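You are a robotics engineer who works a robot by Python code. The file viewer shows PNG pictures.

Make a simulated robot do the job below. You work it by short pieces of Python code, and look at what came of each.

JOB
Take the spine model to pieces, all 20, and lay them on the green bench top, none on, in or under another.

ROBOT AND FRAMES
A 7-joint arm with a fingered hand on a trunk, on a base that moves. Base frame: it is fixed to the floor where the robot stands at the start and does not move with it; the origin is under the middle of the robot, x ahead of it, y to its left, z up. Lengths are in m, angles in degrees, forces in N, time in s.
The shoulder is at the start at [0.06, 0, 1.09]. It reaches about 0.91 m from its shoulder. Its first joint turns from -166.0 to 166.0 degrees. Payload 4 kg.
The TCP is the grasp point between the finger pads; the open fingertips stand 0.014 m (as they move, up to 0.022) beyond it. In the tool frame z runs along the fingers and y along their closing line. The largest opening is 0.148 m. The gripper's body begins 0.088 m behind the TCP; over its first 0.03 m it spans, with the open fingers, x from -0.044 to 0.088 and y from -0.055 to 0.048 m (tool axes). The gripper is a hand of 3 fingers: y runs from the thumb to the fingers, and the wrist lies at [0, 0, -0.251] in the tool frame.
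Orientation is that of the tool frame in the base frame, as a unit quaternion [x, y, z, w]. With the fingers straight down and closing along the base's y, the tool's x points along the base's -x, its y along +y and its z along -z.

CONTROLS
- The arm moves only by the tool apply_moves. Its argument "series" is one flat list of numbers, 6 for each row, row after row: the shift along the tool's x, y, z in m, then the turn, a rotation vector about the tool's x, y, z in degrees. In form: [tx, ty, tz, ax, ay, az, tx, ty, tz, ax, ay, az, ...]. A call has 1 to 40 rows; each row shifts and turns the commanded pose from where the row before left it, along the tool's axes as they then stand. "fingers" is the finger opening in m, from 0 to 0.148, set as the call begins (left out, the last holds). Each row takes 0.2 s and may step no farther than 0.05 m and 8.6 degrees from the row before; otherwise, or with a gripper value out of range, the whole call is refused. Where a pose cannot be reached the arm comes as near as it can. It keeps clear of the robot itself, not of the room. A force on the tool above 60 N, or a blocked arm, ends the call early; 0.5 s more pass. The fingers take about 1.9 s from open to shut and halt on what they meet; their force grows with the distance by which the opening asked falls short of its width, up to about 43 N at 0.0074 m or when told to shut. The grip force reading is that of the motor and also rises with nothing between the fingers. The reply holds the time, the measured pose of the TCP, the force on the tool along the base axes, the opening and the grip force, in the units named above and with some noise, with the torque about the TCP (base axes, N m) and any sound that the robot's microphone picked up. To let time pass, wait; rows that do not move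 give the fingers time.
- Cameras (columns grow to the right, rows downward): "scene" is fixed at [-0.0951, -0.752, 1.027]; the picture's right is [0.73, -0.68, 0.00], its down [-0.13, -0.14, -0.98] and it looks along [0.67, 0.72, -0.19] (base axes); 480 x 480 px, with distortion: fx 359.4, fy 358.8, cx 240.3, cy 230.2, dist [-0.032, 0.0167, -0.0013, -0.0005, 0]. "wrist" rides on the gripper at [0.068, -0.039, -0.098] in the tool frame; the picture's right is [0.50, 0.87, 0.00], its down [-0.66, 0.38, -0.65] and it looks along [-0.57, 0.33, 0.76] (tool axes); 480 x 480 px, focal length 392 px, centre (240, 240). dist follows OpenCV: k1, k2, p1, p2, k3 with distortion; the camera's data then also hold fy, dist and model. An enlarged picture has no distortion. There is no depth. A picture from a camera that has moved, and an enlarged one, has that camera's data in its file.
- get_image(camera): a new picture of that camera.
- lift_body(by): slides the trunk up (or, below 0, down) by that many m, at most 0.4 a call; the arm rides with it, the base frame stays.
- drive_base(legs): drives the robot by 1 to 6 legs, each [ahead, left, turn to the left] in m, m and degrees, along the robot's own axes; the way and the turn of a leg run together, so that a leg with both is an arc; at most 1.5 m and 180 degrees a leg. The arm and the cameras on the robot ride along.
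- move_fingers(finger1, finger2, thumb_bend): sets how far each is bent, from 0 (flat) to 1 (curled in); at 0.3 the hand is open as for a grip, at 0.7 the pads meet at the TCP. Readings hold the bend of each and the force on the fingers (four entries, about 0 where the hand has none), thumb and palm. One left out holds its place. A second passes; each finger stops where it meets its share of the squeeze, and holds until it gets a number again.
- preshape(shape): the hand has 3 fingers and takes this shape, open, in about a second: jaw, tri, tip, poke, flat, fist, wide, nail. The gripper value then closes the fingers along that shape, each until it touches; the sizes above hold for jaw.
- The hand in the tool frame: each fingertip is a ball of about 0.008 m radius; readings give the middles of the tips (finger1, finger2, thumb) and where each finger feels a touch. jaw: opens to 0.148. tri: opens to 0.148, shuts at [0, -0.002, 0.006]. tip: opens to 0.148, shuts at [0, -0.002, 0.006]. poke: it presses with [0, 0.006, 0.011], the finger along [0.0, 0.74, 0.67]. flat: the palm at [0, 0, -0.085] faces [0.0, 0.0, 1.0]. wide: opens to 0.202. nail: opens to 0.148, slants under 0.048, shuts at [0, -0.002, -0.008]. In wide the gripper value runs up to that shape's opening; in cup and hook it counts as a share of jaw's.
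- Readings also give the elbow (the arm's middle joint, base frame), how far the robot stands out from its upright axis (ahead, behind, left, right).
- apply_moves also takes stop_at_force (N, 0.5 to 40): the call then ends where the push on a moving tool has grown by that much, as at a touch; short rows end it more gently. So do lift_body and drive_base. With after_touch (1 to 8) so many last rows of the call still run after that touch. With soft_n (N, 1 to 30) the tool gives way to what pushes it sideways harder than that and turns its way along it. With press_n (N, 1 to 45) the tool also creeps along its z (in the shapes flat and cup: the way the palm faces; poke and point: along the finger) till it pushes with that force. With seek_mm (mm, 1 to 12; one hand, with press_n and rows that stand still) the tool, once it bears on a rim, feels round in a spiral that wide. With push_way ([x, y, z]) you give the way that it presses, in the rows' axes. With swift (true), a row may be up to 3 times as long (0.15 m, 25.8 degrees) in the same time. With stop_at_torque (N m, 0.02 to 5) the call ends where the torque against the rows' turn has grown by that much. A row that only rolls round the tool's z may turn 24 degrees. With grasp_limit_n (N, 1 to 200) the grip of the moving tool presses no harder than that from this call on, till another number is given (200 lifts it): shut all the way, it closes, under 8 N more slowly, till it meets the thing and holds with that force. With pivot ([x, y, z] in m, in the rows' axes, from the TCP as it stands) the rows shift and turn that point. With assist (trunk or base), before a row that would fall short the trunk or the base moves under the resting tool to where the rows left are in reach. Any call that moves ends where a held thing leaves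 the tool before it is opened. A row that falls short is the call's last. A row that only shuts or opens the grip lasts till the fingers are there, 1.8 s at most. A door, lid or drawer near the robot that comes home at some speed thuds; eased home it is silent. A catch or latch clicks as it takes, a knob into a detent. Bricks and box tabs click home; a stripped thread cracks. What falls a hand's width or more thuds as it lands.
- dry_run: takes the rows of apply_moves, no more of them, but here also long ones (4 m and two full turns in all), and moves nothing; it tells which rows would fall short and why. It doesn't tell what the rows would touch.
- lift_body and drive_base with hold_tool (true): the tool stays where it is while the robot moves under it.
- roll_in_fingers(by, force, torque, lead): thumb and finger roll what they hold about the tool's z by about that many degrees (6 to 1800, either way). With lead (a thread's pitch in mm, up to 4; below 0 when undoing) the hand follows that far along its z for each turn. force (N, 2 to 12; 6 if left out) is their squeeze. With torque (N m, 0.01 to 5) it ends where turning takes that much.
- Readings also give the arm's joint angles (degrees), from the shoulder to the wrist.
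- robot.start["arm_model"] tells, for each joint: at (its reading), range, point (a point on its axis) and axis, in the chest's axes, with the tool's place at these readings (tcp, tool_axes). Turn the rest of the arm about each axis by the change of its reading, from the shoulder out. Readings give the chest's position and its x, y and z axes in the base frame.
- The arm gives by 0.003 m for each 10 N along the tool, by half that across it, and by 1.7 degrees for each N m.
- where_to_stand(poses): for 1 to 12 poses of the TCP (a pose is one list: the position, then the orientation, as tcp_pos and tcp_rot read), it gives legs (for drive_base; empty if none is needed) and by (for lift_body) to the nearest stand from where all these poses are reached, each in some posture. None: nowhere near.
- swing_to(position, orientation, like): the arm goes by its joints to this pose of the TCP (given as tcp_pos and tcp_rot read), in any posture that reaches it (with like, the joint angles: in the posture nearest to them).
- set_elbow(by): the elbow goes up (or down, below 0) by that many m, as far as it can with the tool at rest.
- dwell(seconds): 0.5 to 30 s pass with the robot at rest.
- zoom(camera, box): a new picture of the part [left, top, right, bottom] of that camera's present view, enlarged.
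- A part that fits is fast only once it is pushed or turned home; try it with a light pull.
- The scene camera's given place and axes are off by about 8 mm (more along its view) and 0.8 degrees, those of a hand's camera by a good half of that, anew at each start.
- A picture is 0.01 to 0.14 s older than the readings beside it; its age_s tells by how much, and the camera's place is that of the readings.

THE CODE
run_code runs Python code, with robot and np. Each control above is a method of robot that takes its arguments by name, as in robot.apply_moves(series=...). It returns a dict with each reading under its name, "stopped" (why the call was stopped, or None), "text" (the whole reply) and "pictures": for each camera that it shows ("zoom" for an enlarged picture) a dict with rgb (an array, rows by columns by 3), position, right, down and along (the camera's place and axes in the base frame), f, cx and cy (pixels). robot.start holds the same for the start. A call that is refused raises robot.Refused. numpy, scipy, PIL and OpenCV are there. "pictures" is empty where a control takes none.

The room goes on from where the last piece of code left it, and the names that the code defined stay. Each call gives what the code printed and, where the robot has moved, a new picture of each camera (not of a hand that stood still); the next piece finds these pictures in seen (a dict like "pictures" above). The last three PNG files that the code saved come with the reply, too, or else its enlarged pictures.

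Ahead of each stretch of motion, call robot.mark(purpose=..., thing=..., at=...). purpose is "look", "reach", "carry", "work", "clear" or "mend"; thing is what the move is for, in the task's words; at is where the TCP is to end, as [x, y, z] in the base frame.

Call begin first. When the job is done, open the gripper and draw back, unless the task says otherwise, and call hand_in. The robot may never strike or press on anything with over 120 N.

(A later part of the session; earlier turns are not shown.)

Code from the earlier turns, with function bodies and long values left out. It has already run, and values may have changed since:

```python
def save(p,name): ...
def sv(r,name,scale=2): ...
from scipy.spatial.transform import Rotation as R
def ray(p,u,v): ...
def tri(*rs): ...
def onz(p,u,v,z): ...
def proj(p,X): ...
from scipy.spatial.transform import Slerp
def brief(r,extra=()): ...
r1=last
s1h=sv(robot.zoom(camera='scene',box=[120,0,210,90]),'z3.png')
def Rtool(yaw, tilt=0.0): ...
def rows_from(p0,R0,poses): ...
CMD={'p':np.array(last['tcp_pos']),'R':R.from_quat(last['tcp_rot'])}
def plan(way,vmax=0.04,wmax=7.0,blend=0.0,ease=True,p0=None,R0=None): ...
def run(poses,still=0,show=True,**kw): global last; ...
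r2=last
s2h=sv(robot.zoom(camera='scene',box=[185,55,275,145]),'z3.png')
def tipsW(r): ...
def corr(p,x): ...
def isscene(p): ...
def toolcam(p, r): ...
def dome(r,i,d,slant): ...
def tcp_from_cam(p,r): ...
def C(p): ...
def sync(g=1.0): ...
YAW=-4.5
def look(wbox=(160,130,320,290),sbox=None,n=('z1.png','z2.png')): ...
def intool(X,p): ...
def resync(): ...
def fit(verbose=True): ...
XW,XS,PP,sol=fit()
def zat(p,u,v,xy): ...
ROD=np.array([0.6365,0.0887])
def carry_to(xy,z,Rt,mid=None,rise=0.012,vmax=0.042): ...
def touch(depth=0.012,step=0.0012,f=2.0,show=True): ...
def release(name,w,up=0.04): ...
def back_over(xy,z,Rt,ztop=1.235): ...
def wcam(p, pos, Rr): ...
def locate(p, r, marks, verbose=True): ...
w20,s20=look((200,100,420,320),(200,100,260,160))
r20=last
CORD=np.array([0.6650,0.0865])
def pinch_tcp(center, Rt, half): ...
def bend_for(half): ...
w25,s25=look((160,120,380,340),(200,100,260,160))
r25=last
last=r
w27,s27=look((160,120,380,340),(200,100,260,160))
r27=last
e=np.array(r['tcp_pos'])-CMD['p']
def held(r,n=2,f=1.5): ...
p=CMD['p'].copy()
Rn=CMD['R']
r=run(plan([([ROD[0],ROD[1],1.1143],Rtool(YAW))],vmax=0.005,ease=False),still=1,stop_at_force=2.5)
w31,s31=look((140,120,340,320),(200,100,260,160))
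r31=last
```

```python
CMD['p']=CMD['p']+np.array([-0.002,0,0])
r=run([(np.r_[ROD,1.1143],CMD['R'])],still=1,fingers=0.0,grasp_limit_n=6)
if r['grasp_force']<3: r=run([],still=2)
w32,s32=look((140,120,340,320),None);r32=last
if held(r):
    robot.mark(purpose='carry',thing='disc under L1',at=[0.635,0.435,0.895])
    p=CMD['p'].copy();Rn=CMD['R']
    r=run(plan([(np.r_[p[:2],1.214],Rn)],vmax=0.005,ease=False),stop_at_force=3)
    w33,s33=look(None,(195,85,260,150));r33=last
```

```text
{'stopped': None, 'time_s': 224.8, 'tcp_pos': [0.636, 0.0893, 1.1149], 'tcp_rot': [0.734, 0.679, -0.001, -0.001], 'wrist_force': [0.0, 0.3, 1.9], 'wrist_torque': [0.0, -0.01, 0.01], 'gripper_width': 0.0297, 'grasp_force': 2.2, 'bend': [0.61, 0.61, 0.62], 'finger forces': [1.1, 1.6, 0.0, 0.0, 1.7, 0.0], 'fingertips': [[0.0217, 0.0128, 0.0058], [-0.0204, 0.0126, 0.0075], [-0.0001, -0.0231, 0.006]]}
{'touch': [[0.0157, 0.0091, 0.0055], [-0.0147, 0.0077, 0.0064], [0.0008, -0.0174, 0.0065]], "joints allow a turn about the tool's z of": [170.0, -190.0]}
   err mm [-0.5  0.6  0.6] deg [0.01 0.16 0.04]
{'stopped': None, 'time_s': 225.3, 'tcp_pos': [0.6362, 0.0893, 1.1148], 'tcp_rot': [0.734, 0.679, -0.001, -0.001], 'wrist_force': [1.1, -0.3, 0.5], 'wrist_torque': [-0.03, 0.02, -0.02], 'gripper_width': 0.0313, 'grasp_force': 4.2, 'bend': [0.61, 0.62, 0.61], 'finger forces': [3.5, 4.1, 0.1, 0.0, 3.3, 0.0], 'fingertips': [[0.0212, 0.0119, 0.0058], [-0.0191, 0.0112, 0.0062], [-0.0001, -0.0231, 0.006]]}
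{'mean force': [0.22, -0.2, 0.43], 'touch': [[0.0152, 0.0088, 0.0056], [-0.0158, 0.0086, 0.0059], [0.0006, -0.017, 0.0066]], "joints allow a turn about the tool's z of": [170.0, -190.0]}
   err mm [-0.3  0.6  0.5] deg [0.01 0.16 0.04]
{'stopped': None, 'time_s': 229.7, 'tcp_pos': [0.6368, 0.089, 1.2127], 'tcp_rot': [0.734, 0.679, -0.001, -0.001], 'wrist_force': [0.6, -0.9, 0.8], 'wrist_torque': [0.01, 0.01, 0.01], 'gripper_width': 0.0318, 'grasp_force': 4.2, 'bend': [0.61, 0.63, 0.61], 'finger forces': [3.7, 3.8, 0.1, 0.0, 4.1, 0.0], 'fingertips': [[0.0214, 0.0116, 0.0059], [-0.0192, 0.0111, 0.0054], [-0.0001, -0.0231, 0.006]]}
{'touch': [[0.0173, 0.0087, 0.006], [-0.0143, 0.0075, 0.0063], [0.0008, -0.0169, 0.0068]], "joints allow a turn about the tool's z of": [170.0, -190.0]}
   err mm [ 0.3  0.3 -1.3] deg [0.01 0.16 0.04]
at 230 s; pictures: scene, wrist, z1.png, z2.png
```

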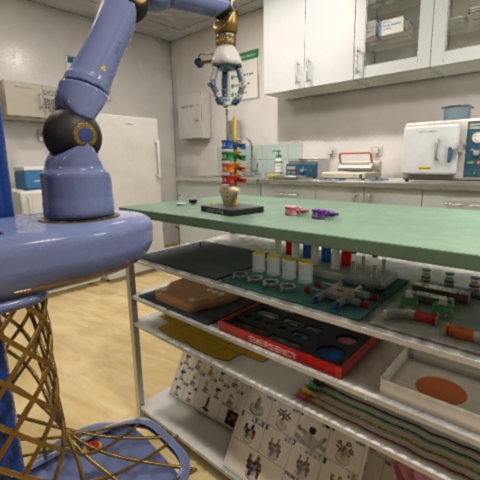

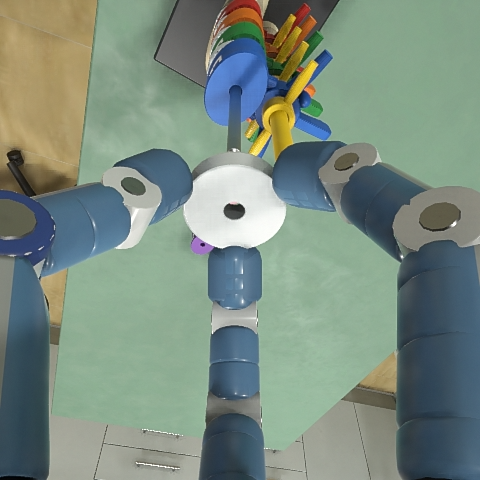

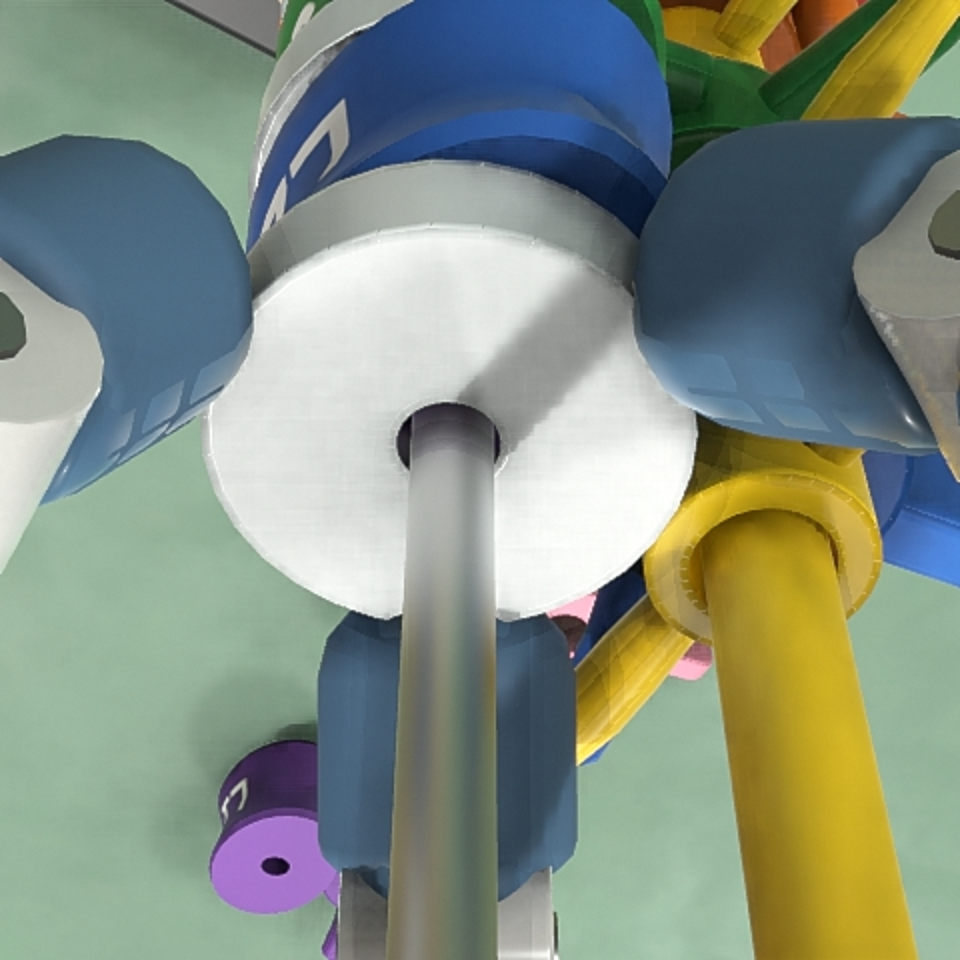

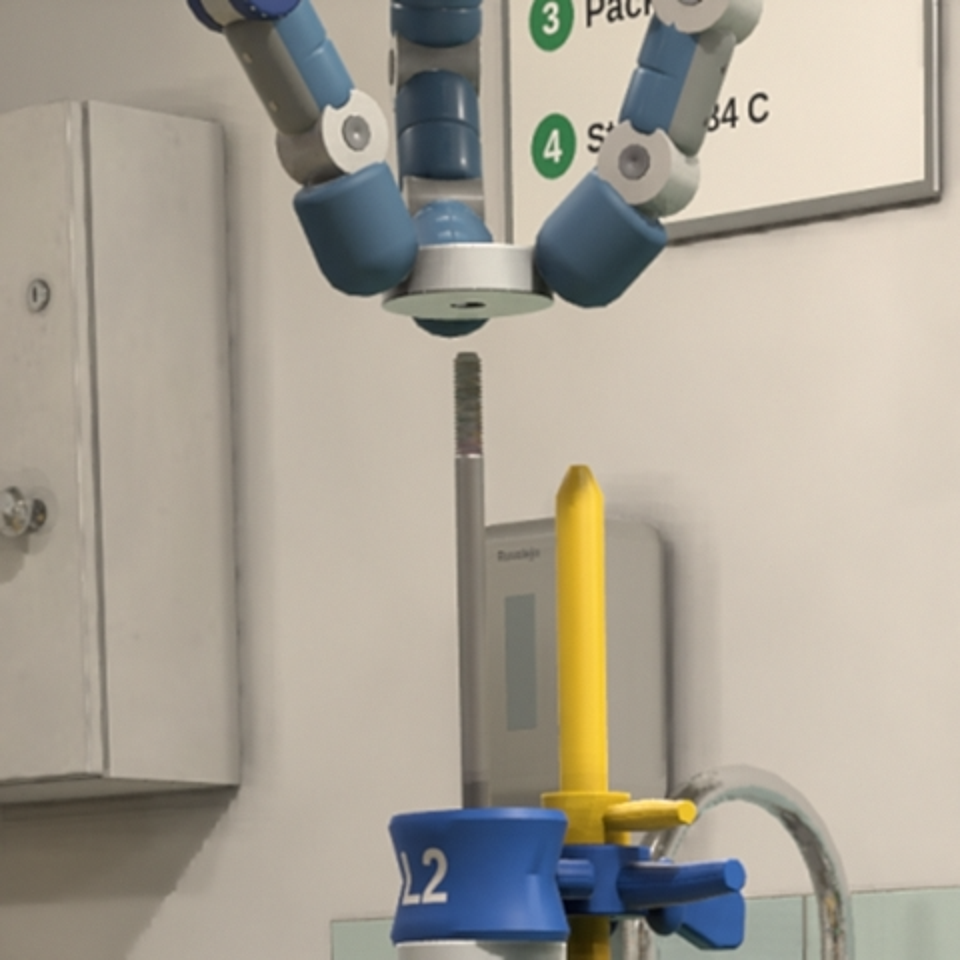

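```python
r=run(carry_to([0.635,0.435],0.901,Rtool(YAW)))
if held(r): r=touch(depth=0.014)
r34=last
def joint_rz(p,r,i,u,v,side=0.0095):
    Rr=R.from_quat(r['tcp_rot']);o,d=ray(C(p),u/2,v/2);o=Rr.inv().apply(o-np.array(r['tcp_pos'])-[0,0,0.002]);d=Rr.inv().apply(d)
    a=np.radians([30,150,270][i]);e=np.array([np.cos(a),np.sin(a),0]);n=np.array([-e[1],e[0],0])
    s=np.sign(o@n)*side;t=(s-o@n)/(d@n);X=o+t*d
    return round(X@e,4),round(X[2],4)
for nm,p,r_,i,pts in [('0.148 f1',s1h,r1,0,[(392,325,0),(284,487,1),(245,620,1)]),('0.096 f2',s20,r20,1,[(774,115,1),(771,310,1)]),('0.06 f2',s2h,r2,1,[(573,82,0),(640,243,1),(615,374,1)]),('0.049 f2',s31,r31,1,[(607,48,0),(691,304,1),(644,492,1)]),('0.049 th',s31,r31,2,[(250,42,0),(187,292,1),(267,466,1)]),('b.52',s25,r25,1,[(842,148,1),(808,336,1)]),('b.64',s27,r27,1,[(762,133,1),(695,312,1)])]:
    print(nm,[joint_rz(p,r_,i,u,v,0.0095*s) for u,v,s in pts],np.hypot(*r_['fingertips'][i][:2]),r_['fingertips'][i][2])
```

```text
{'stopped': None, 'time_s': 233.2, 'tcp_pos': [0.6352, 0.4342, 0.9023], 'tcp_rot': [0.734, 0.679, -0.002, -0.001], 'wrist_force': [0.6, -0.5, -0.1], 'wrist_torque': [-0.02, -0.04, 0.02], 'gripper_width': 0.031, 'grasp_force': 4.6, 'bend': [0.61, 0.62, 0.61], 'finger forces': [4.0, 3.7, 0.0, 0.0, 3.6, 0.0], 'fingertips': [[0.0214, 0.0123, 0.0057], [-0.0192, 0.0111, 0.0054], [-0.0001, -0.0231, 0.006]]}
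{'touch': [[0.0153, 0.0085, 0.0058], [-0.0139, 0.0077, 0.006], [0.0012, -0.0168, 0.006]], "joints allow a turn about the tool's z of": [140.0, -240.0]}
   err mm [ 0.2 -0.8  1.3] deg [-0.07  0.25  0.04]
{'stopped': "stopped in row 7: the force on the tool changed by as much as was asked; the commanded pose now lies on the row's line, as far along as the tool got", 'time_s': 235.1, 'tcp_pos': [0.6339, 0.4359, 0.8953], 'tcp_rot': [0.734, 0.679, -0.001, 0.0], 'wrist_force': [0.5, -0.3, 0.8], 'wrist_torque': [-0.01, -0.01, 0.01], 'gripper_width': 0.0318, 'grasp_force': 4.8, 'bend': [0.61, 0.62, 0.61], 'finger forces': [4.2, 5.2, 0.0, 0.0, 4.1, 0.0], 'fingertips': [[0.0207, 0.0119, 0.0045], [-0.0192, 0.0111, 0.0054], [0.0002, -0.023, 0.0054]]}
{'touch': [[0.0174, 0.0092, 0.0049], [-0.015, 0.0083, 0.0074], [0.0012, -0.0167, 0.005]], "joints allow a turn about the tool's z of": [140.0, -240.0], 'stopped in row 7': "the force on the tool changed by as much as was asked; the commanded pose now lies on the row's line, as far along as the tool got"}
   err mm [-1.1  0.9  7.5] deg [-0.08  0.08  0.04]
0.148 f1 [(np.float64(0.0383), np.float64(-0.0913)), (np.float64(0.0674), np.float64(-0.0483)), (np.float64(0.0789), np.float64(-0.0162))] 0.08186482761235132 0.0063
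0.096 f2 [(np.float64(0.066), np.float64(-0.0495)), (np.float64(0.0652), np.float64(-0.0157))] 0.05569245909456683 0.0061
0.06 f2 [(np.float64(0.0386), np.float64(-0.09)), (np.float64(0.061), np.float64(-0.0449)), (np.float64(0.0534), np.float64(-0.0122))] 0.03786951280383734 0.0061
0.049 f2 [(np.float64(0.0375), np.float64(-0.0908)), (np.float64(0.0571), np.float64(-0.0439)), (np.float64(0.0477), np.float64(-0.0113))] 0.03315674893592555 0.0051
0.049 th [(np.float64(0.0378), np.float64(-0.0908)), (np.float64(0.0593), np.float64(-0.0449)), (np.float64(0.0426), np.float64(-0.0158))] 0.031902507738420814 0.0059
b.52 [(np.float64(0.0617), np.float64(-0.0462)), (np.float64(0.0553), np.float64(-0.013))] 0.041267178241309405 0.0061
b.64 [(np.float64(0.0448), np.float64(-0.0414)), (np.float64(0.0321), np.float64(-0.0099))] 0.017492855684535902 0.0078
at 235 s; pictures: scene, wrist
```

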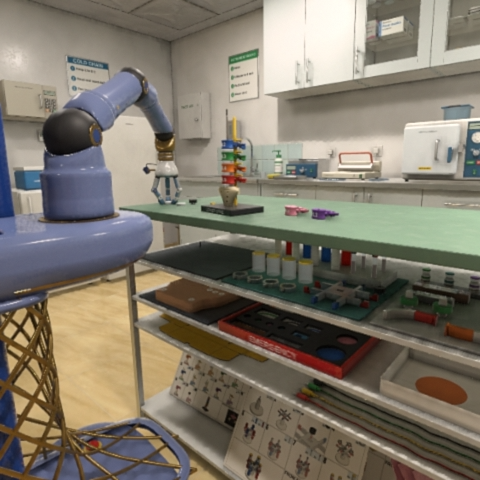

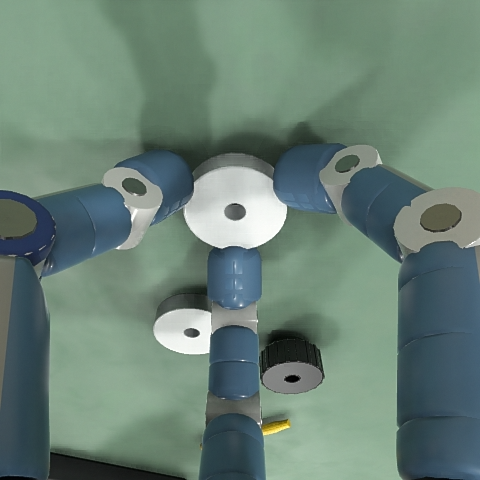

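```python
RT=np.array([0.0175,0.033,0.041,0.0557,0.082])
PIP=np.array([[0.045,-0.041],[0.058,-0.044],[0.0617,-0.046],[0.066,-0.049],[0.069,-0.049]])
DIP=np.array([[0.032,-0.010],[0.046,-0.012],[0.055,-0.013],[0.065,-0.016],[0.079,-0.016]])
def hand_pts(bends):
    pts=[];names=[]
    for i,b in enumerate(bends):
        rr=0.008+(0.7-b)/5.405;a=np.radians([30,150,270][i]);e=np.array([np.cos(a),np.sin(a),0])
        J=[(0.038,-0.091),[np.interp(rr,RT,PIP[:,k]) for k in(0,1)],[np.interp(rr,RT,DIP[:,k]) for k in(0,1)],(rr,0.007)]
        for k in range(3):
            for t in np.linspace(0,1,9):
                q=np.array(J[k])*(1-t)+np.array(J[k+1])*t
                pts.append(np.r_[e*q[0]+[0,0,q[1]],0.011 if k<2 else 0.0105-0.0025*t]);names.append(['f1','f2','th'][i]+'_%d'%k+('tip' if k==2 and t>0.7 else ''))
    for x in np.linspace(-0.044,0.044,23):
        for y in np.linspace(-0.048,0.048,25):
            pts.append([x,y,-0.085,0]);names.append('palm')
    for z in np.linspace(-0.085,-0.136,8):
        for x in np.linspace(-0.044,0.044,23):
            pts+=[[x,0.048,z,0]];names+=['body']
    for z in np.linspace(-0.136,-0.26,12):pts.append([0,0,z,0.05]);names.append('wrist')
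    pts.append([0.075,-0.043,-0.105,0.025]);names.append('cam')
    return np.array(pts),np.array(names)
def clear(pose,bends,ztop_stack=None):
    P,N=hand_pts(bends);X=pose[0]+pose[1].apply(P[:,:3]);out={}
    for nm,xy,rad,zt in(('rod',ROD,0.003,1.191),('cord',CORD,0.005,1.171)):
        d=np.hypot(np.linalg.norm(X[:,:2]-xy,axis=1)-rad,np.maximum(0,X[:,2]-zt))-P[:,3]
        d=np.where(X[:,2]>zt,np.hypot(np.maximum(0,np.linalg.norm(X[:,:2]-xy,axis=1)-rad),X[:,2]-zt)-P[:,3],np.linalg.norm(X[:,:2]-xy,axis=1)-rad-P[:,3])
        k=d.argmin();out[nm]=(round(d[k]*1000,1),str(N[k]))
    if ztop_stack:
        m=np.array([n.startswith('th') or n=='cam' for n in N])
        d=np.hypot(np.maximum(0,np.linalg.norm((X[:,:2]-ROD)*[1,0.75],axis=1)-0.019),np.maximum(0,X[:,2]-ztop_stack))-P[:,3]
        out['thumb-stack']=round(d[m].min()*1000,1)
    out['zmin']=round((X[:,2]-P[:,3]).min(),4)
    return out
def pinch_tcp(center,Rt,half,zt=0.008):
    return np.array(center)-Rt.apply([0,half*np.tan(np.radians(30)),zt])
zc2=1.1025
for yaw in (36,20,9):
    Rt=Rtool(yaw);print(yaw,clear((pinch_tcp([*CORD,zc2],Rt,0.015),Rt),(0.57,0.57,0.40),1.100))
def release_f(name,b,up=0.04):
    global last
    p=CMD['p'].copy();Rn=CMD['R']
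    robot.mark(purpose='clear',thing=name,at=[float(v) for v in p+[0,0,up]])
    last=robot.move_fingers(finger1=b[0],finger2=b[1],thumb_bend=b[2])
    return run([(p+[0,0,0.005],Rn),(p+[0,0,0.018],Rn),(p+[0,0,up],Rn)],show=False)
r=release_f('disc under L1',(0.57,0.57,0.40))
Ra=Rtool(36);pa=pinch_tcp([*CORD,zc2],Ra,0.015)
robot.mark(purpose='reach',thing='second nerve',at=[float(v) for v in pinch_tcp([*CORD,zc2],Rtool(9),0.015)])
r=run(back_over(pa[:2],pa[2]+0.034,Ra),grasp_limit_n=16)
r=run(plan([(pa+[0,0,0.016],Ra)],vmax=0.005,ease=False),still=1,stop_at_force=2.5)
w35,s35=look((140,100,380,340),(200,100,260,160));r35=last
```

```text
36 {'rod': (np.float64(4.5), 'palm'), 'cord': (np.float64(15.7), 'f2_2tip'), 'thumb-stack': np.float64(18.1), 'zmin': np.float64(1.0955)}
20 {'rod': (np.float64(4.5), 'palm'), 'cord': (np.float64(15.7), 'f1_2tip'), 'thumb-stack': np.float64(17.4), 'zmin': np.float64(1.0955)}
9 {'rod': (np.float64(4.5), 'palm'), 'cord': (np.float64(15.7), 'f1_2tip'), 'thumb-stack': np.float64(17.2), 'zmin': np.float64(1.0955)}
{'stopped': None, 'time_s': 241.2, 'tcp_pos': [0.6603, 0.0813, 1.1474], 'tcp_rot': [0.453, 0.891, 0.001, 0.0], 'wrist_force': [-0.3, -0.4, 0.0], 'wrist_torque': [0.01, 0.01, -0.01], 'gripper_width': 0.0706, 'grasp_force': 0.1, 'bend': [0.56, 0.56, 0.42], 'finger forces': [0.0, 0.0, 0.0, 0.1, 0.0, 0.1], 'fingertips': [[0.029, 0.0163, 0.0052], [-0.0288, 0.0171, 0.0053], [0.0002, -0.0634, 0.0054]]}
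{"joints allow a turn about the tool's z of": [210.0, -150.0]}
   err mm [ 2.3 -0.1  2.9] deg [ 0.1  -0.05  0.1 ]
{'stopped': None, 'time_s': 242.3, 'tcp_pos': [0.6592, 0.0796, 1.1243], 'tcp_rot': [0.454, 0.891, 0.001, 0.001], 'wrist_force': [-0.5, 0.3, -0.3], 'wrist_torque': [-0.02, 0.0, -0.01], 'gripper_width': 0.0706, 'grasp_force': 0.1, 'bend': [0.56, 0.56, 0.42], 'finger forces': [0.0, 0.1, 0.1, 0.0, 0.1, 0.1], 'fingertips': [[0.029, 0.0163, 0.0052], [-0.0288, 0.0171, 0.0053], [0.0002, -0.0634, 0.0054]]}
{"joints allow a turn about the tool's z of": [210.0, -150.0]}
   err mm [ 1.2 -1.8 -2.2] deg [ 0.05 -0.15 -0.  ]
at 242 s; pictures: scene, wrist, z1.png, z2.png
```

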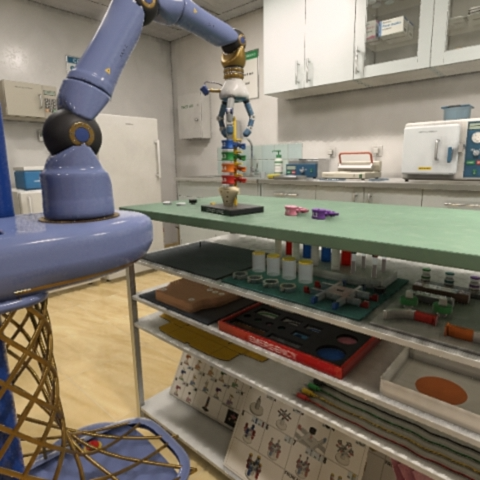

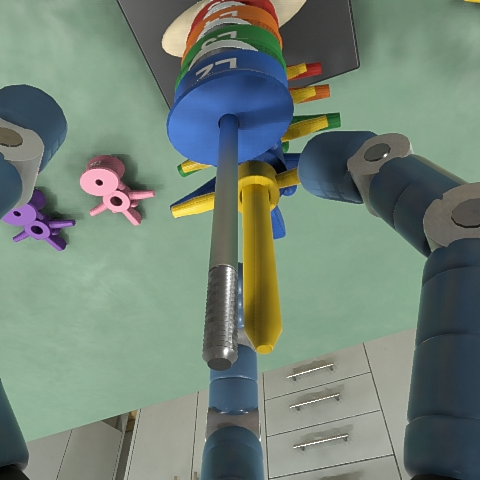

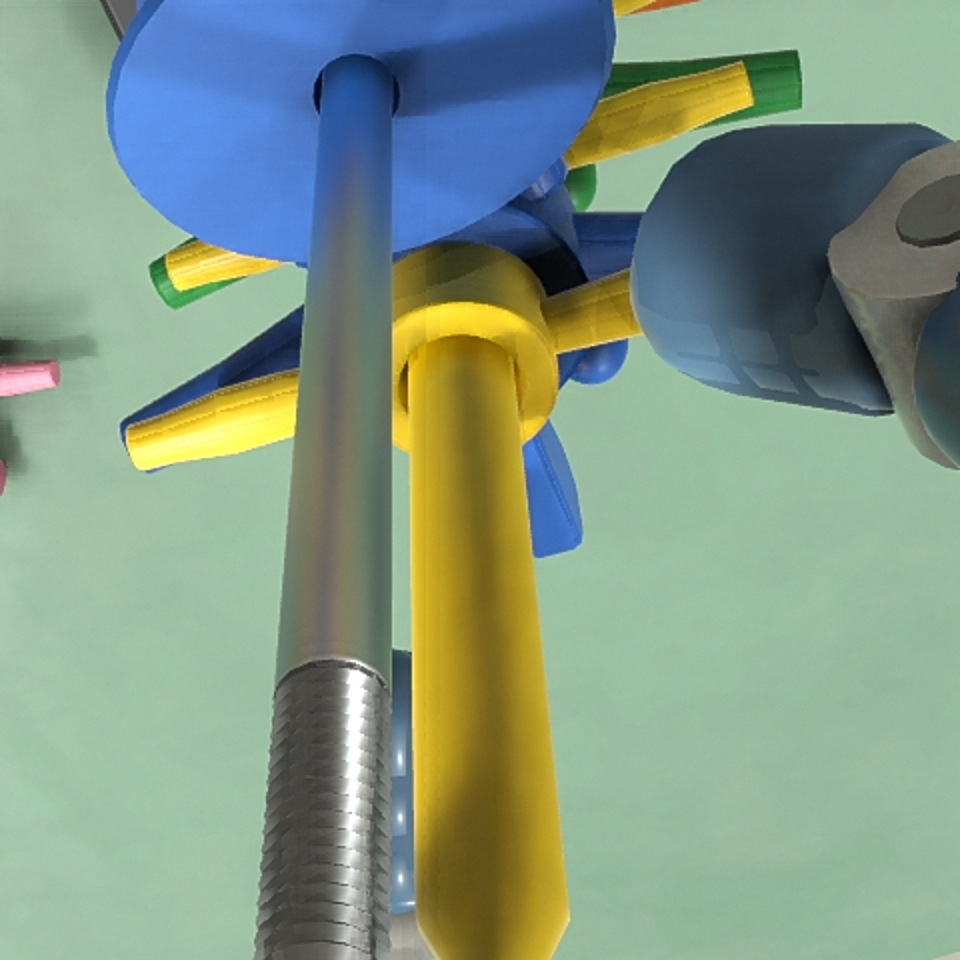

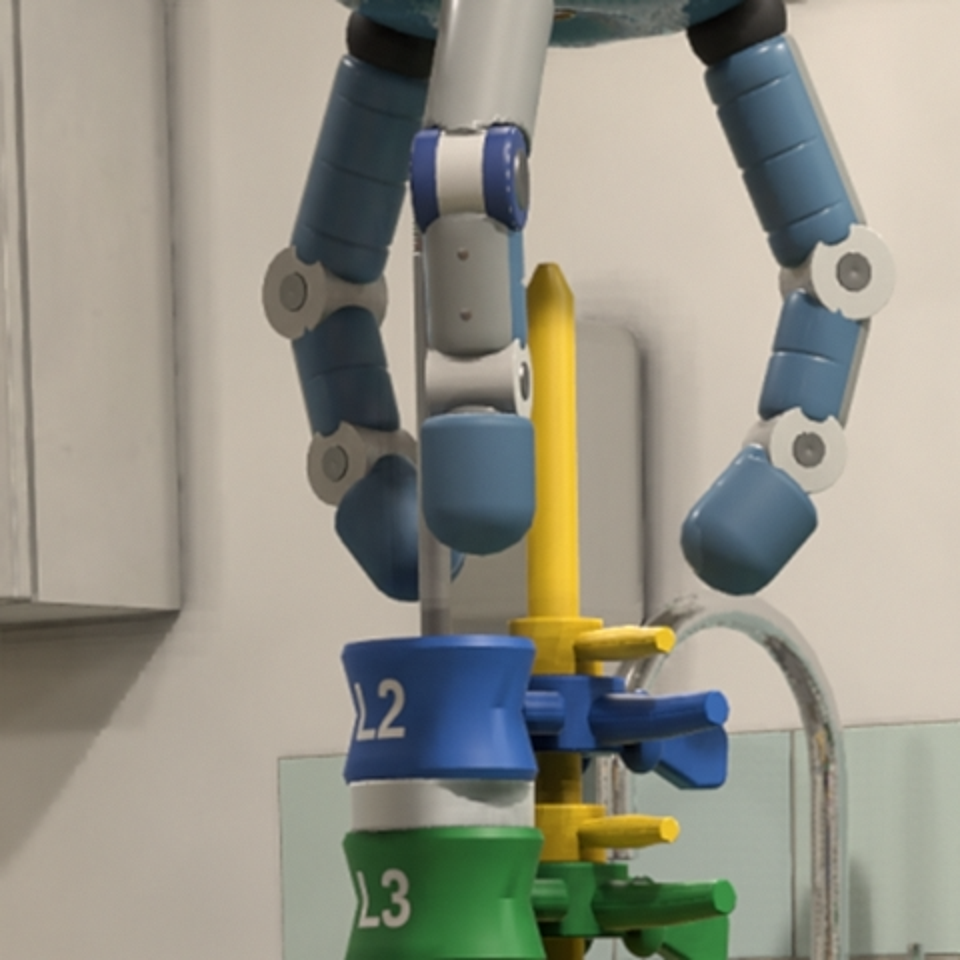

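```python
W=seen['wrist'] 
pos,Rr=locate(W,r35,[(PP['rod'],2*219.5,2*363.5),(PP['cord'],2*265,2*347.5)])
e=(pos+[0.0008,0,0]+np.array(r35['tcp_pos']))/2-CMD['p'];print(e);CMD['p']=CMD['p']+0.8*e
def yawpath(zc,y0,y1,tilt,step=5.5):
    n=int(np.ceil(abs(y1-y0)/step));out=[]
    for y in np.linspace(y0,y1,n+1)[1:]:
        Rt=Rtool(y,tilt);out.append((pinch_tcp([*CORD,zc],Rt,0.015),Rt))
    return out
r=run(plan([(pa,Ra)],vmax=0.004,ease=False)+yawpath(zc2,36,9,0),still=1,stop_at_force=2.5)
w36,s36=look((160,120,380,340),(200,100,260,160));r36=last
```

```text
tcp [0.6586 0.0793 1.1244] shift [-0.1387 -0.3197  0.085 ] res [-0.4 -0.7  0.3  0.8]
[ 0.0013 -0.002  -0.0021]
{'stopped': None, 'time_s': 244.6, 'tcp_pos': [0.6563, 0.0847, 1.1101], 'tcp_rot': [0.65, 0.76, 0.001, 0.001], 'wrist_force': [0.4, 0.6, -0.5], 'wrist_torque': [0.04, 0.01, 0.01], 'gripper_width': 0.0706, 'grasp_force': 0.0, 'bend': [0.56, 0.56, 0.42], 'finger forces': [0.2, 0.1, 0.1, 0.1, 0.0, 0.0], 'fingertips': [[0.029, 0.0163, 0.0052], [-0.0288, 0.0171, 0.0053], [0.0002, -0.0634, 0.0054]]}
{"joints allow a turn about the tool's z of": [190.0, -180.0]}
   err mm [-0.1 -0.4 -0.4] deg [ 0.01 -0.16 -0.08]
at 245 s; pictures: scene, wrist, z1.png, z2.png
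```

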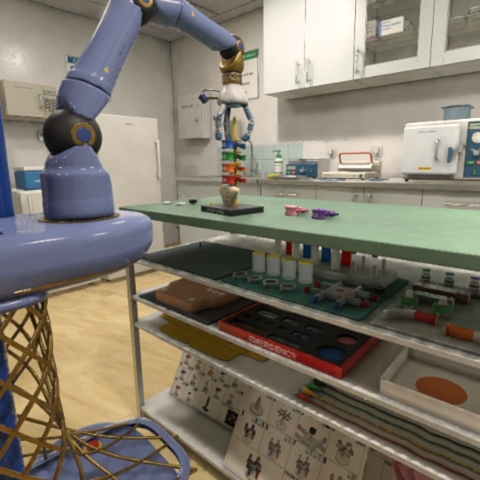

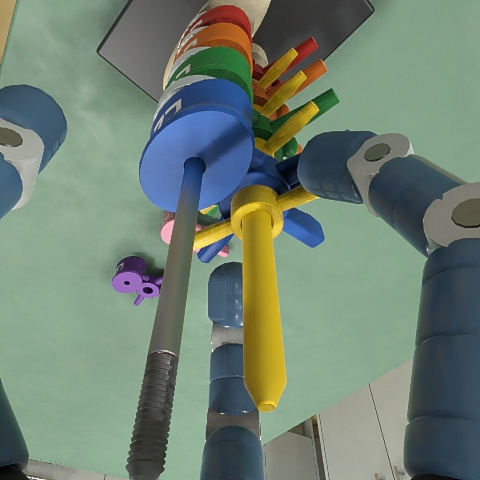

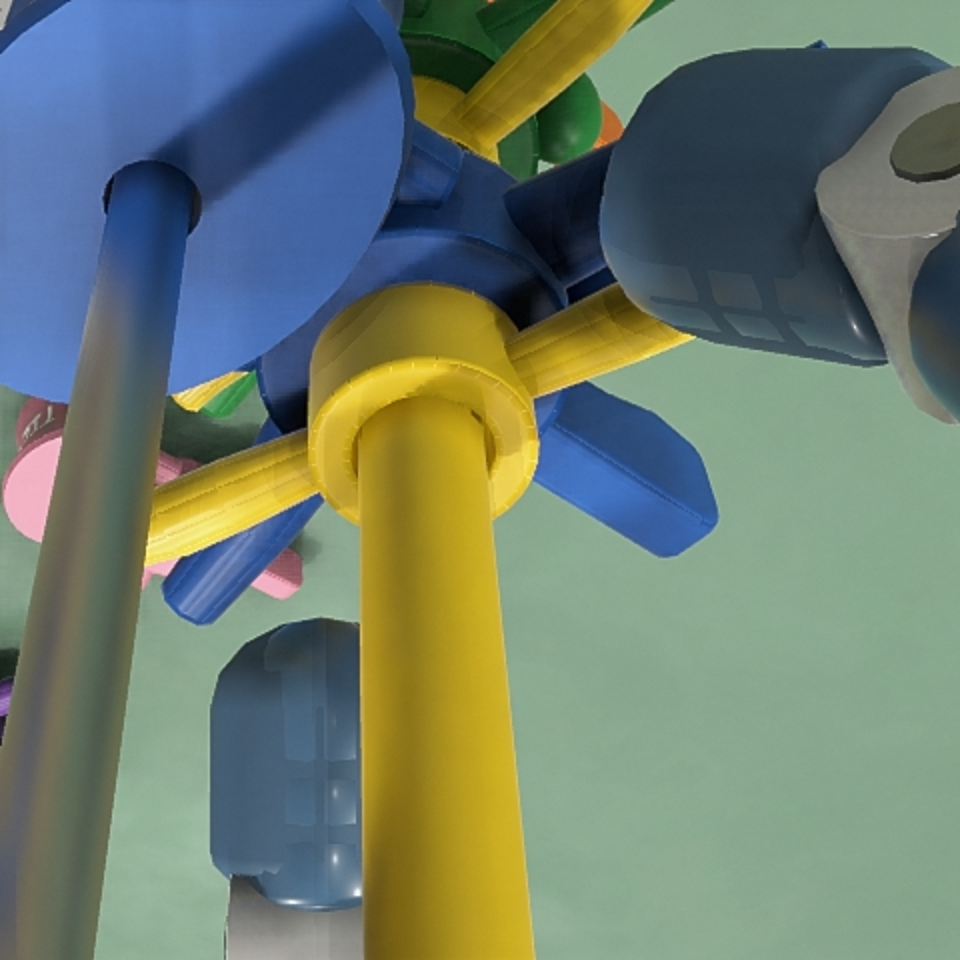

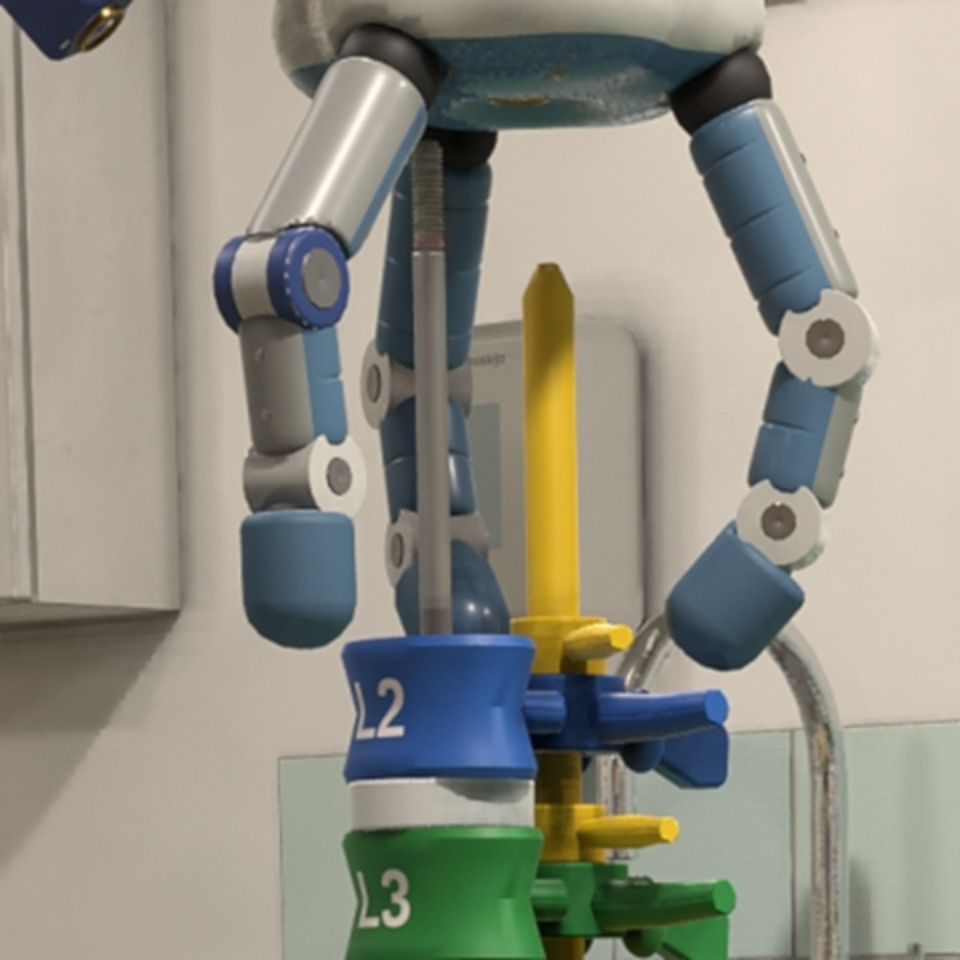

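```python
def pinch(b,wait=0.5):
    global last
    r=robot.move_fingers(finger1=b,finger2=b);last=r
    if min(r['finger forces'][:2])<2.5:
        r=robot.dwell(seconds=wait);last=r
    brief(r);return r
r=pinch(0.67)
w37,s37=look((160,120,380,340),(200,100,260,160));r37=last
```

```text
{'stopped': None, 'time_s': 246.3, 'tcp_pos': [0.6567, 0.0849, 1.1102], 'tcp_rot': [0.648, 0.761, 0.0, 0.001], 'wrist_force': [1.7, 0.2, -0.1], 'wrist_torque': [0.03, -0.01, 0.03], 'gripper_width': 0.0581, 'grasp_force': 7.8, 'bend': [0.64, 0.65, 0.42], 'finger forces': [7.5, 7.2, 0.0, 0.1, 0.0, 0.0], 'fingertips': [[0.0152, 0.0079, 0.0065], [-0.0139, 0.0066, 0.0067], [0.0002, -0.0634, 0.0054]]}
{'mean force': [1.49, 0.58, 0.79], 'touch': [[0.0098, 0.0082, 0.0077], [-0.0084, 0.0069, 0.0068], None]}
at 246 s; pictures: scene, wrist, z1.png, z2.png
```

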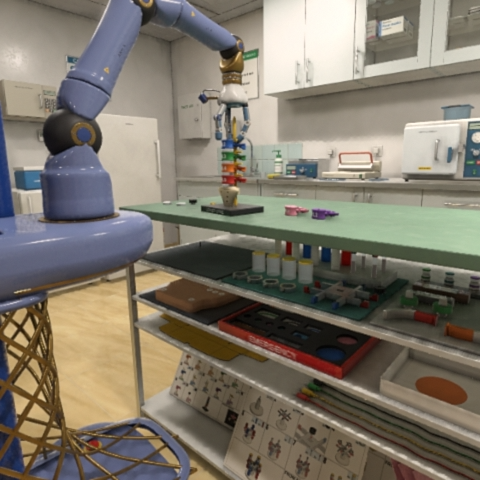

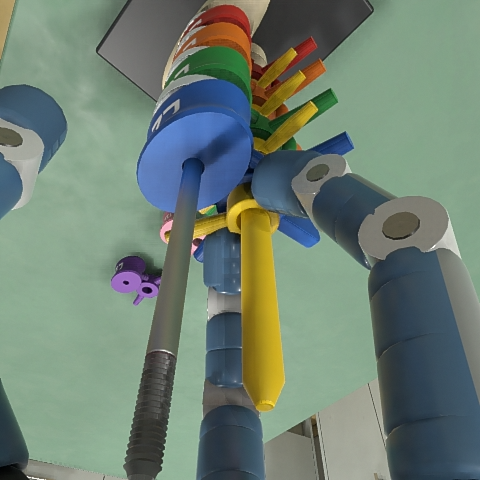

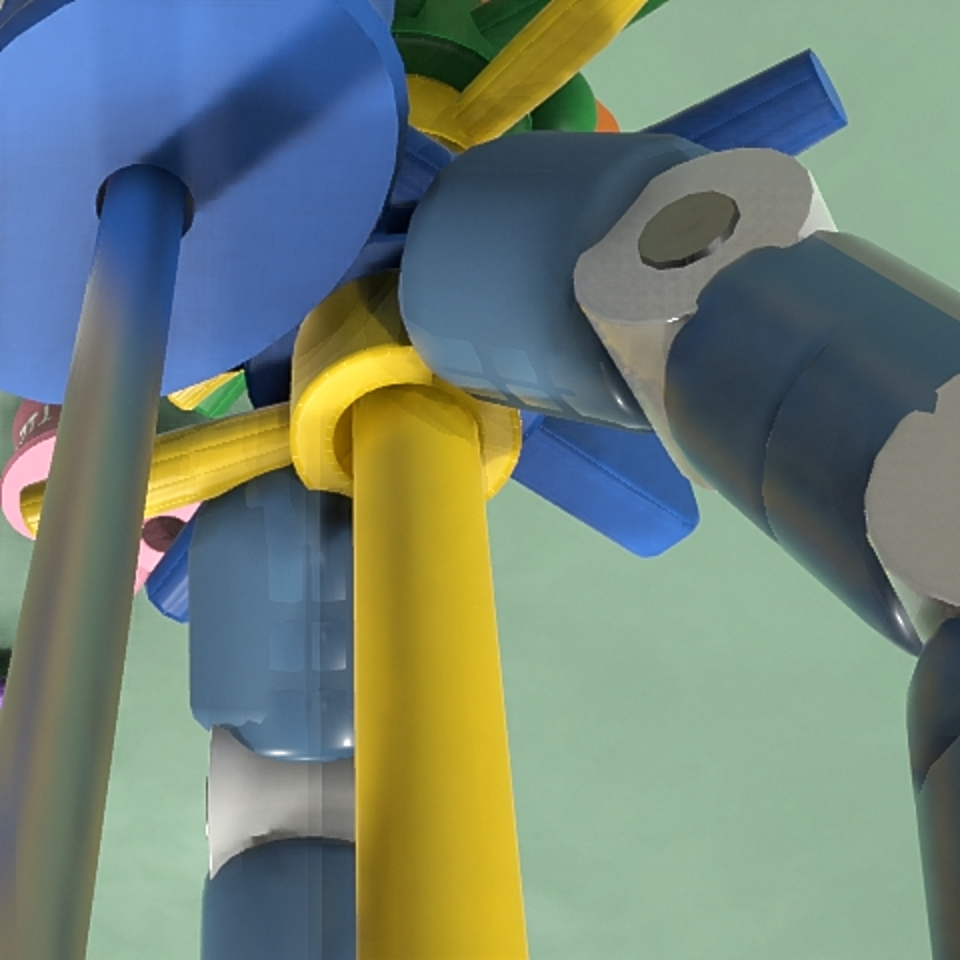

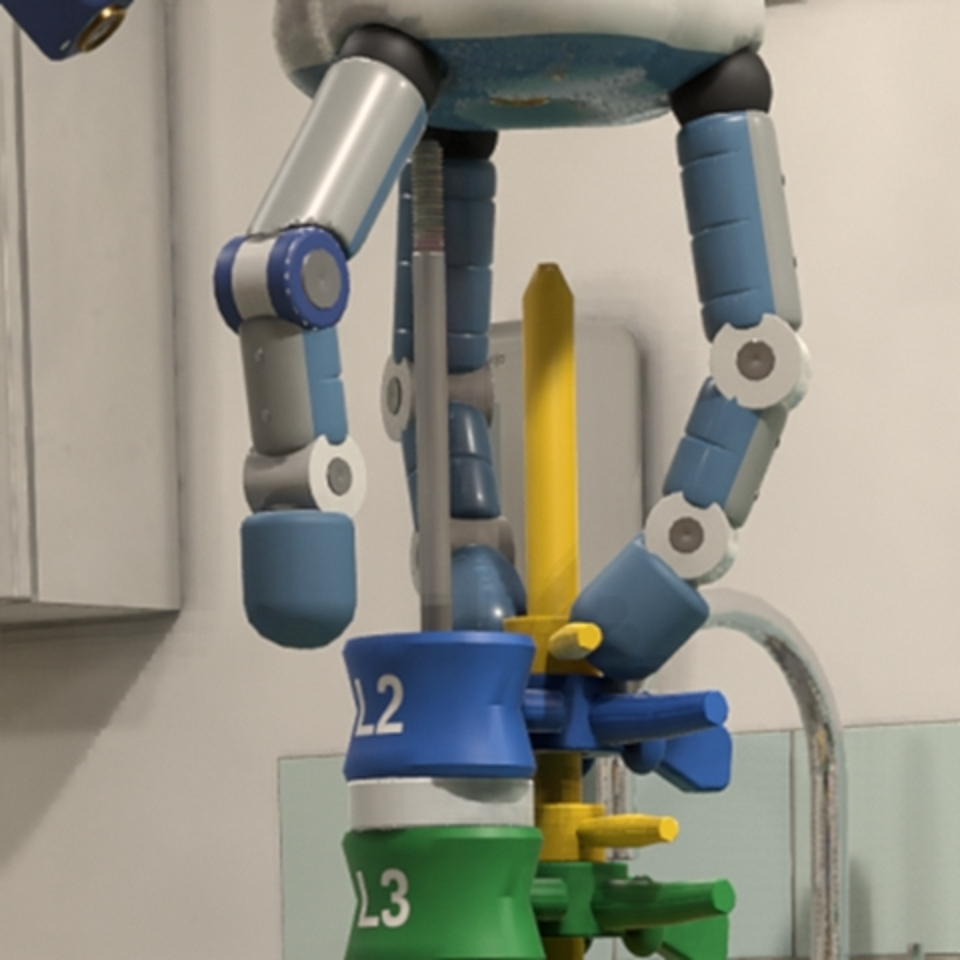

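```python
robot.mark(purpose='carry',thing='second nerve',at=[0.667,0.269,0.896])
p=CMD['p'].copy();Rn=CMD['R']
r=run(plan([(p+[0.0008,0,0.004],Rn),(np.r_[p[:2]+[0.0008,0],1.192],Rn)],vmax=0.005,ease=False),stop_at_force=3)
if held(r):
    Rt=Rtool(9);tgt=pinch_tcp([0.675,0.27,0.894],Rt,0.014,0.007)
    p=CMD['p'].copy()
    way=plan([(p+[0,0,0.035],Rt),([p[0]+0.004,0.19,p[2]+0.035],Rt),([tgt[0],0.262,1.10],Rt),(tgt+[0,0,0.07],Rt),(tgt,Rt)],blend=0.012,vmax=0.04)
    r=run(way)
    if held(r): r=touch(depth=0.014)
r38=last
```

```text
{'stopped': None, 'time_s': 250.2, 'tcp_pos': [0.6573, 0.0841, 1.1919], 'tcp_rot': [0.648, 0.761, 0.0, 0.001], 'wrist_force': [-0.2, 0.5, 0.5], 'wrist_torque': [0.0, 0.01, 0.03], 'gripper_width': 0.0582, 'grasp_force': 7.8, 'bend': [0.64, 0.65, 0.42], 'finger forces': [7.7, 7.6, 0.0, 0.1, 0.1, 0.1], 'fingertips': [[0.0152, 0.0079, 0.0065], [-0.0139, 0.0066, 0.0067], [0.0002, -0.0634, 0.0054]]}
{'touch': [[0.0101, 0.0071, 0.0067], [-0.0083, 0.0072, 0.0075], None], "joints allow a turn about the tool's z of": [190.0, -180.0]}
   err mm [ 0.1 -1.  -0.1] deg [-0.07 -0.09  0.17]
{'stopped': None, 'time_s': 253.6, 'tcp_pos': [0.6666, 0.2688, 0.9015], 'tcp_rot': [0.648, 0.761, 0.0, 0.001], 'wrist_force': [-0.1, 1.0, 0.4], 'wrist_torque': [-0.01, -0.02, 0.0], 'gripper_width': 0.0582, 'grasp_force': 7.3, 'bend': [0.64, 0.65, 0.42], 'finger forces': [7.7, 7.7, 0.2, 0.0, 0.0, 0.1], 'fingertips': [[0.0152, 0.0079, 0.0065], [-0.0139, 0.0066, 0.0067], [0.0002, -0.0634, 0.0054]]}
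{'touch': [[0.0093, 0.0066, 0.0071], [-0.0084, 0.0076, 0.0063], None], "joints allow a turn about the tool's z of": [190.0, -220.0]}
   err mm [-0.4  0.1  0.5] deg [-0.07 -0.09  0.17]
{'stopped': "stopped in row 7: the force on the tool changed by as much as was asked; the commanded pose now lies on the row's line, as far along as the tool got", 'time_s': 255.5, 'tcp_pos': [0.6673, 0.2704, 0.8963], 'tcp_rot': [0.648, 0.761, 0.0, 0.001], 'wrist_force': [-0.7, 0.4, 0.2], 'wrist_torque': [0.01, 0.0, 0.0], 'gripper_width': 0.0579, 'grasp_force': 6.5, 'bend': [0.65, 0.65, 0.42], 'finger forces': [6.5, 5.9, 0.0, 0.0, 0.1, 0.0], 'fingertips': [[0.0131, 0.0072, 0.0079], [-0.0162, 0.0085, 0.0068], [0.0002, -0.0634, 0.0054]]}
{'touch': [[0.0079, 0.0074, 0.0087], [-0.01, 0.0078, 0.007], None], "joints allow a turn about the tool's z of": [190.0, -220.0], 'stopped in row 7': "the force on the tool changed by as much as was asked; the commanded pose now lies on the row's line, as far along as the tool got"}
   err mm [0.3 1.7 8.5] deg [-0.07 -0.09  0.17]
at 255 s; pictures: scene, wrist
```

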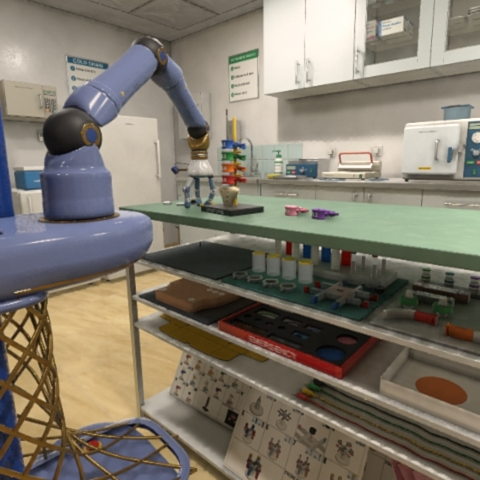

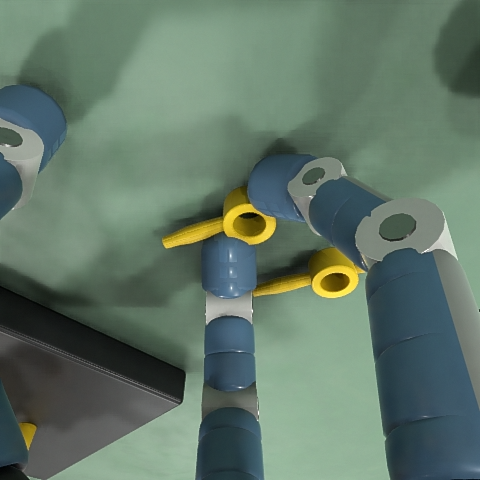

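```python
def clear2(pose,bends,ztop):
    P,N=hand_pts(bends);X=pose[0]+pose[1].apply(P[:,:3]);o={}
    def cyl(xy,rad,zt,sc=(1,1)):
        h=np.linalg.norm((X[:,:2]-xy)*sc,axis=1)-rad
        return np.where(X[:,2]>zt,np.hypot(np.maximum(0,h),X[:,2]-zt),h)-P[:,3]
    for nm,d in(('rod',cyl(ROD,0.003,1.191)),('cord',cyl(CORD,0.005,1.171)),('body',cyl(ROD,0.024,ztop,(1.3,1))),('proc',cyl(ROD+[0.036,-0.003],0.046,ztop,(3.0,1))),('sacrum',cyl(ROD,0.043,0.96,(1.7,1))),('plate',cyl(ROD+[0.012,0],0.10,0.90))):
        k=d.argmin();o[nm]=(round(float(d[k])*1000,1),str(N[k]))
    o['table']=(round(float((X[:,2]-P[:,3]).min()-0.881)*1000,1),'')
    return o
def check(poses,bends,ztop,p0=None):
    ps=[(CMD['p'],CMD['R']) if p0 is None else p0]+list(poses);best={}
    for i in range(len(ps)-1):
        sl=Slerp([0,1],R.concatenate([ps[i][1],ps[i+1][1]]))
        for t in (0.33,0.66,1.0):
            o=clear2((ps[i][0]*(1-t)+ps[i+1][0]*t,sl(t)),bends,ztop)
            for k,v in o.items():
                if k not in best or v[0]<best[k][0]:best[k]=v+(i,)
    print('clear mm',best)
    return best
def to_front(pre,Rt,p0=None,R0=None):
    p=(CMD['p'] if p0 is None else p0).copy();R0=CMD['R'] if R0 is None else R0
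    side=np.sign(p[1]-ROD[1]);sl=Slerp([0,1],R.concatenate([R0,Rt]))
    a=np.array([min(p[0],0.62)-0.02,ROD[1]+side*max(0.15,0.7*abs(p[1]-ROD[1])),0.5*(p[2]+0.03)+0.5*pre[2]])
    b=np.array([pre[0]-0.03,ROD[1]+side*0.045,pre[2]+0.008])
    return plan([(p+[0,0,0.015],R0),(a,sl(0.4)),(b,sl(0.92)),(pre+[-0.015,0,0.006],Rt),(pre,Rt)],blend=0.018,vmax=0.036,p0=p,R0=R0)
Rt=Rtool(YAW,25);g=pinch_tcp([*ROD,1.088],Rt,0.0275,0.0062);pre=g+[-0.028,0.002,0.028]
p0=CMD['p']+[0,0,0.04]
way=to_front(pre,Rt,p0);print(len(way),g)
check(way,(0.51,0.51,0.51),1.100,(p0,CMD['R']))
check(plan([(g,Rt)],vmax=0.005,p0=pre,R0=Rt),(0.51,0.51,0.51),1.100,(pre,Rt))
print(clear2((g,Rt),(0.571,0.571,0.51),1.10))
print(robot.dry_run(series=rows_from(CMD['p'],CMD['R'],[(p0,CMD['R'])]+way+[(g,Rt),(g+[0,0,0.125],Rt)]))['text'])
```

```text
10 [0.6195 0.09   1.0869]
clear mm {'rod': (32.5, 'f1_2tip', 9), 'cord': (50.2, 'f1_2tip', 9), 'body': (20.6, 'f1_2tip', 9), 'proc': (63.7, 'f2_0', 2), 'sacrum': (88.2, 'f2_2tip', 2), 'plate': (56.6, 'f2_2tip', 0), 'table': (45.7, '', 0)}
clear mm {'rod': (6.4, 'palm', 8), 'cord': (30.9, 'f1_2tip', 8), 'body': (5.4, 'f1_2tip', 6), 'proc': (37.8, 'f1_2tip', 8), 'sacrum': (104.7, 'th_2tip', 8), 'plate': (154.3, 'th_2tip', 8), 'table': (173.3, '', 8)}
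{'rod': (6.4, 'palm'), 'cord': (26.4, 'f1_2tip'), 'body': (-4.4, 'f2_2tip'), 'proc': (50.9, 'f1_2tip'), 'sacrum': (104.7, 'th_2tip'), 'plate': (154.3, 'th_2tip'), 'table': (173.3, '')}
every row is in reach
fingertips at the last pose, as now bent (base frame): [[0.629, 0.101, 1.208], [0.628, 0.071, 1.208], [0.564, 0.092, 1.179]]
at 255 s; pictures: scene, wrist
```

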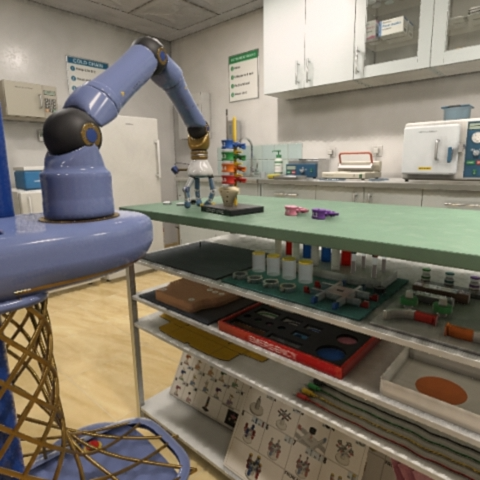

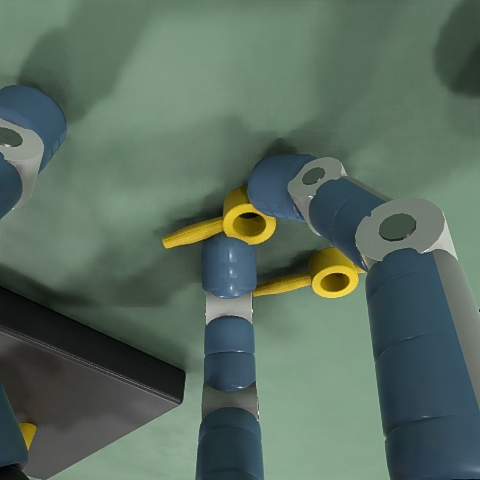

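```python
r=release('second nerve',0.046)
robot.mark(purpose='reach',thing='vertebra L2',at=[float(v) for v in g])
r=run(to_front(pre,Rt),fingers=0.072)
mid=g+(pre-g)*0.45
r=run(plan([(mid,Rt)],vmax=0.005,ease=False),still=1,stop_at_force=2.5);print(r['joint angles'])
w39,s39=look((120,100,360,340),(180,95,260,175));r39=last
```

```text
{'stopped': None, 'time_s': 260.5, 'tcp_pos': [0.5911, 0.0899, 1.1114], 'tcp_rot': [0.718, 0.662, 0.148, 0.155], 'wrist_force': [-1.2, 0.0, 0.5], 'wrist_torque': [-0.01, 0.03, -0.02], 'gripper_width': 0.0704, 'grasp_force': 0.1, 'bend': [0.51, 0.51, 0.51], 'finger forces': [0.0, 0.0, 0.0, 0.0, 0.0, 0.0], 'fingertips': [[0.038, 0.0214, 0.0062], [-0.0381, 0.0223, 0.007], [-0.0001, -0.0435, 0.0058]]}
{"joints allow a turn about the tool's z of": [150.0, -190.0]}
   err mm [-0.4 -2.1 -3.5] deg [ 0.44  0.22 -0.05]
{'stopped': None, 'time_s': 261.9, 'tcp_pos': [0.6069, 0.0883, 1.0986], 'tcp_rot': [0.718, 0.662, 0.148, 0.156], 'wrist_force': [0.3, 0.7, -0.3], 'wrist_torque': [0.04, 0.0, 0.0], 'gripper_width': 0.0704, 'grasp_force': 0.1, 'bend': [0.51, 0.51, 0.51], 'finger forces': [0.0, 0.0, 0.1, 0.1, 0.0, 0.1], 'fingertips': [[0.038, 0.0214, 0.0062], [-0.0381, 0.0223, 0.007], [-0.0001, -0.0435, 0.0058]]}
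{"joints allow a turn about the tool's z of": [150.0, -190.0]}
   err mm [-0.  -2.6 -0.9] deg [ 0.36  0.14 -0.07]
[-16.1, -2.2, -6.8, 116.9, -8.6, 41.3, 19.1]
at 262 s; pictures: scene, wrist, z1.png, z2.png
```

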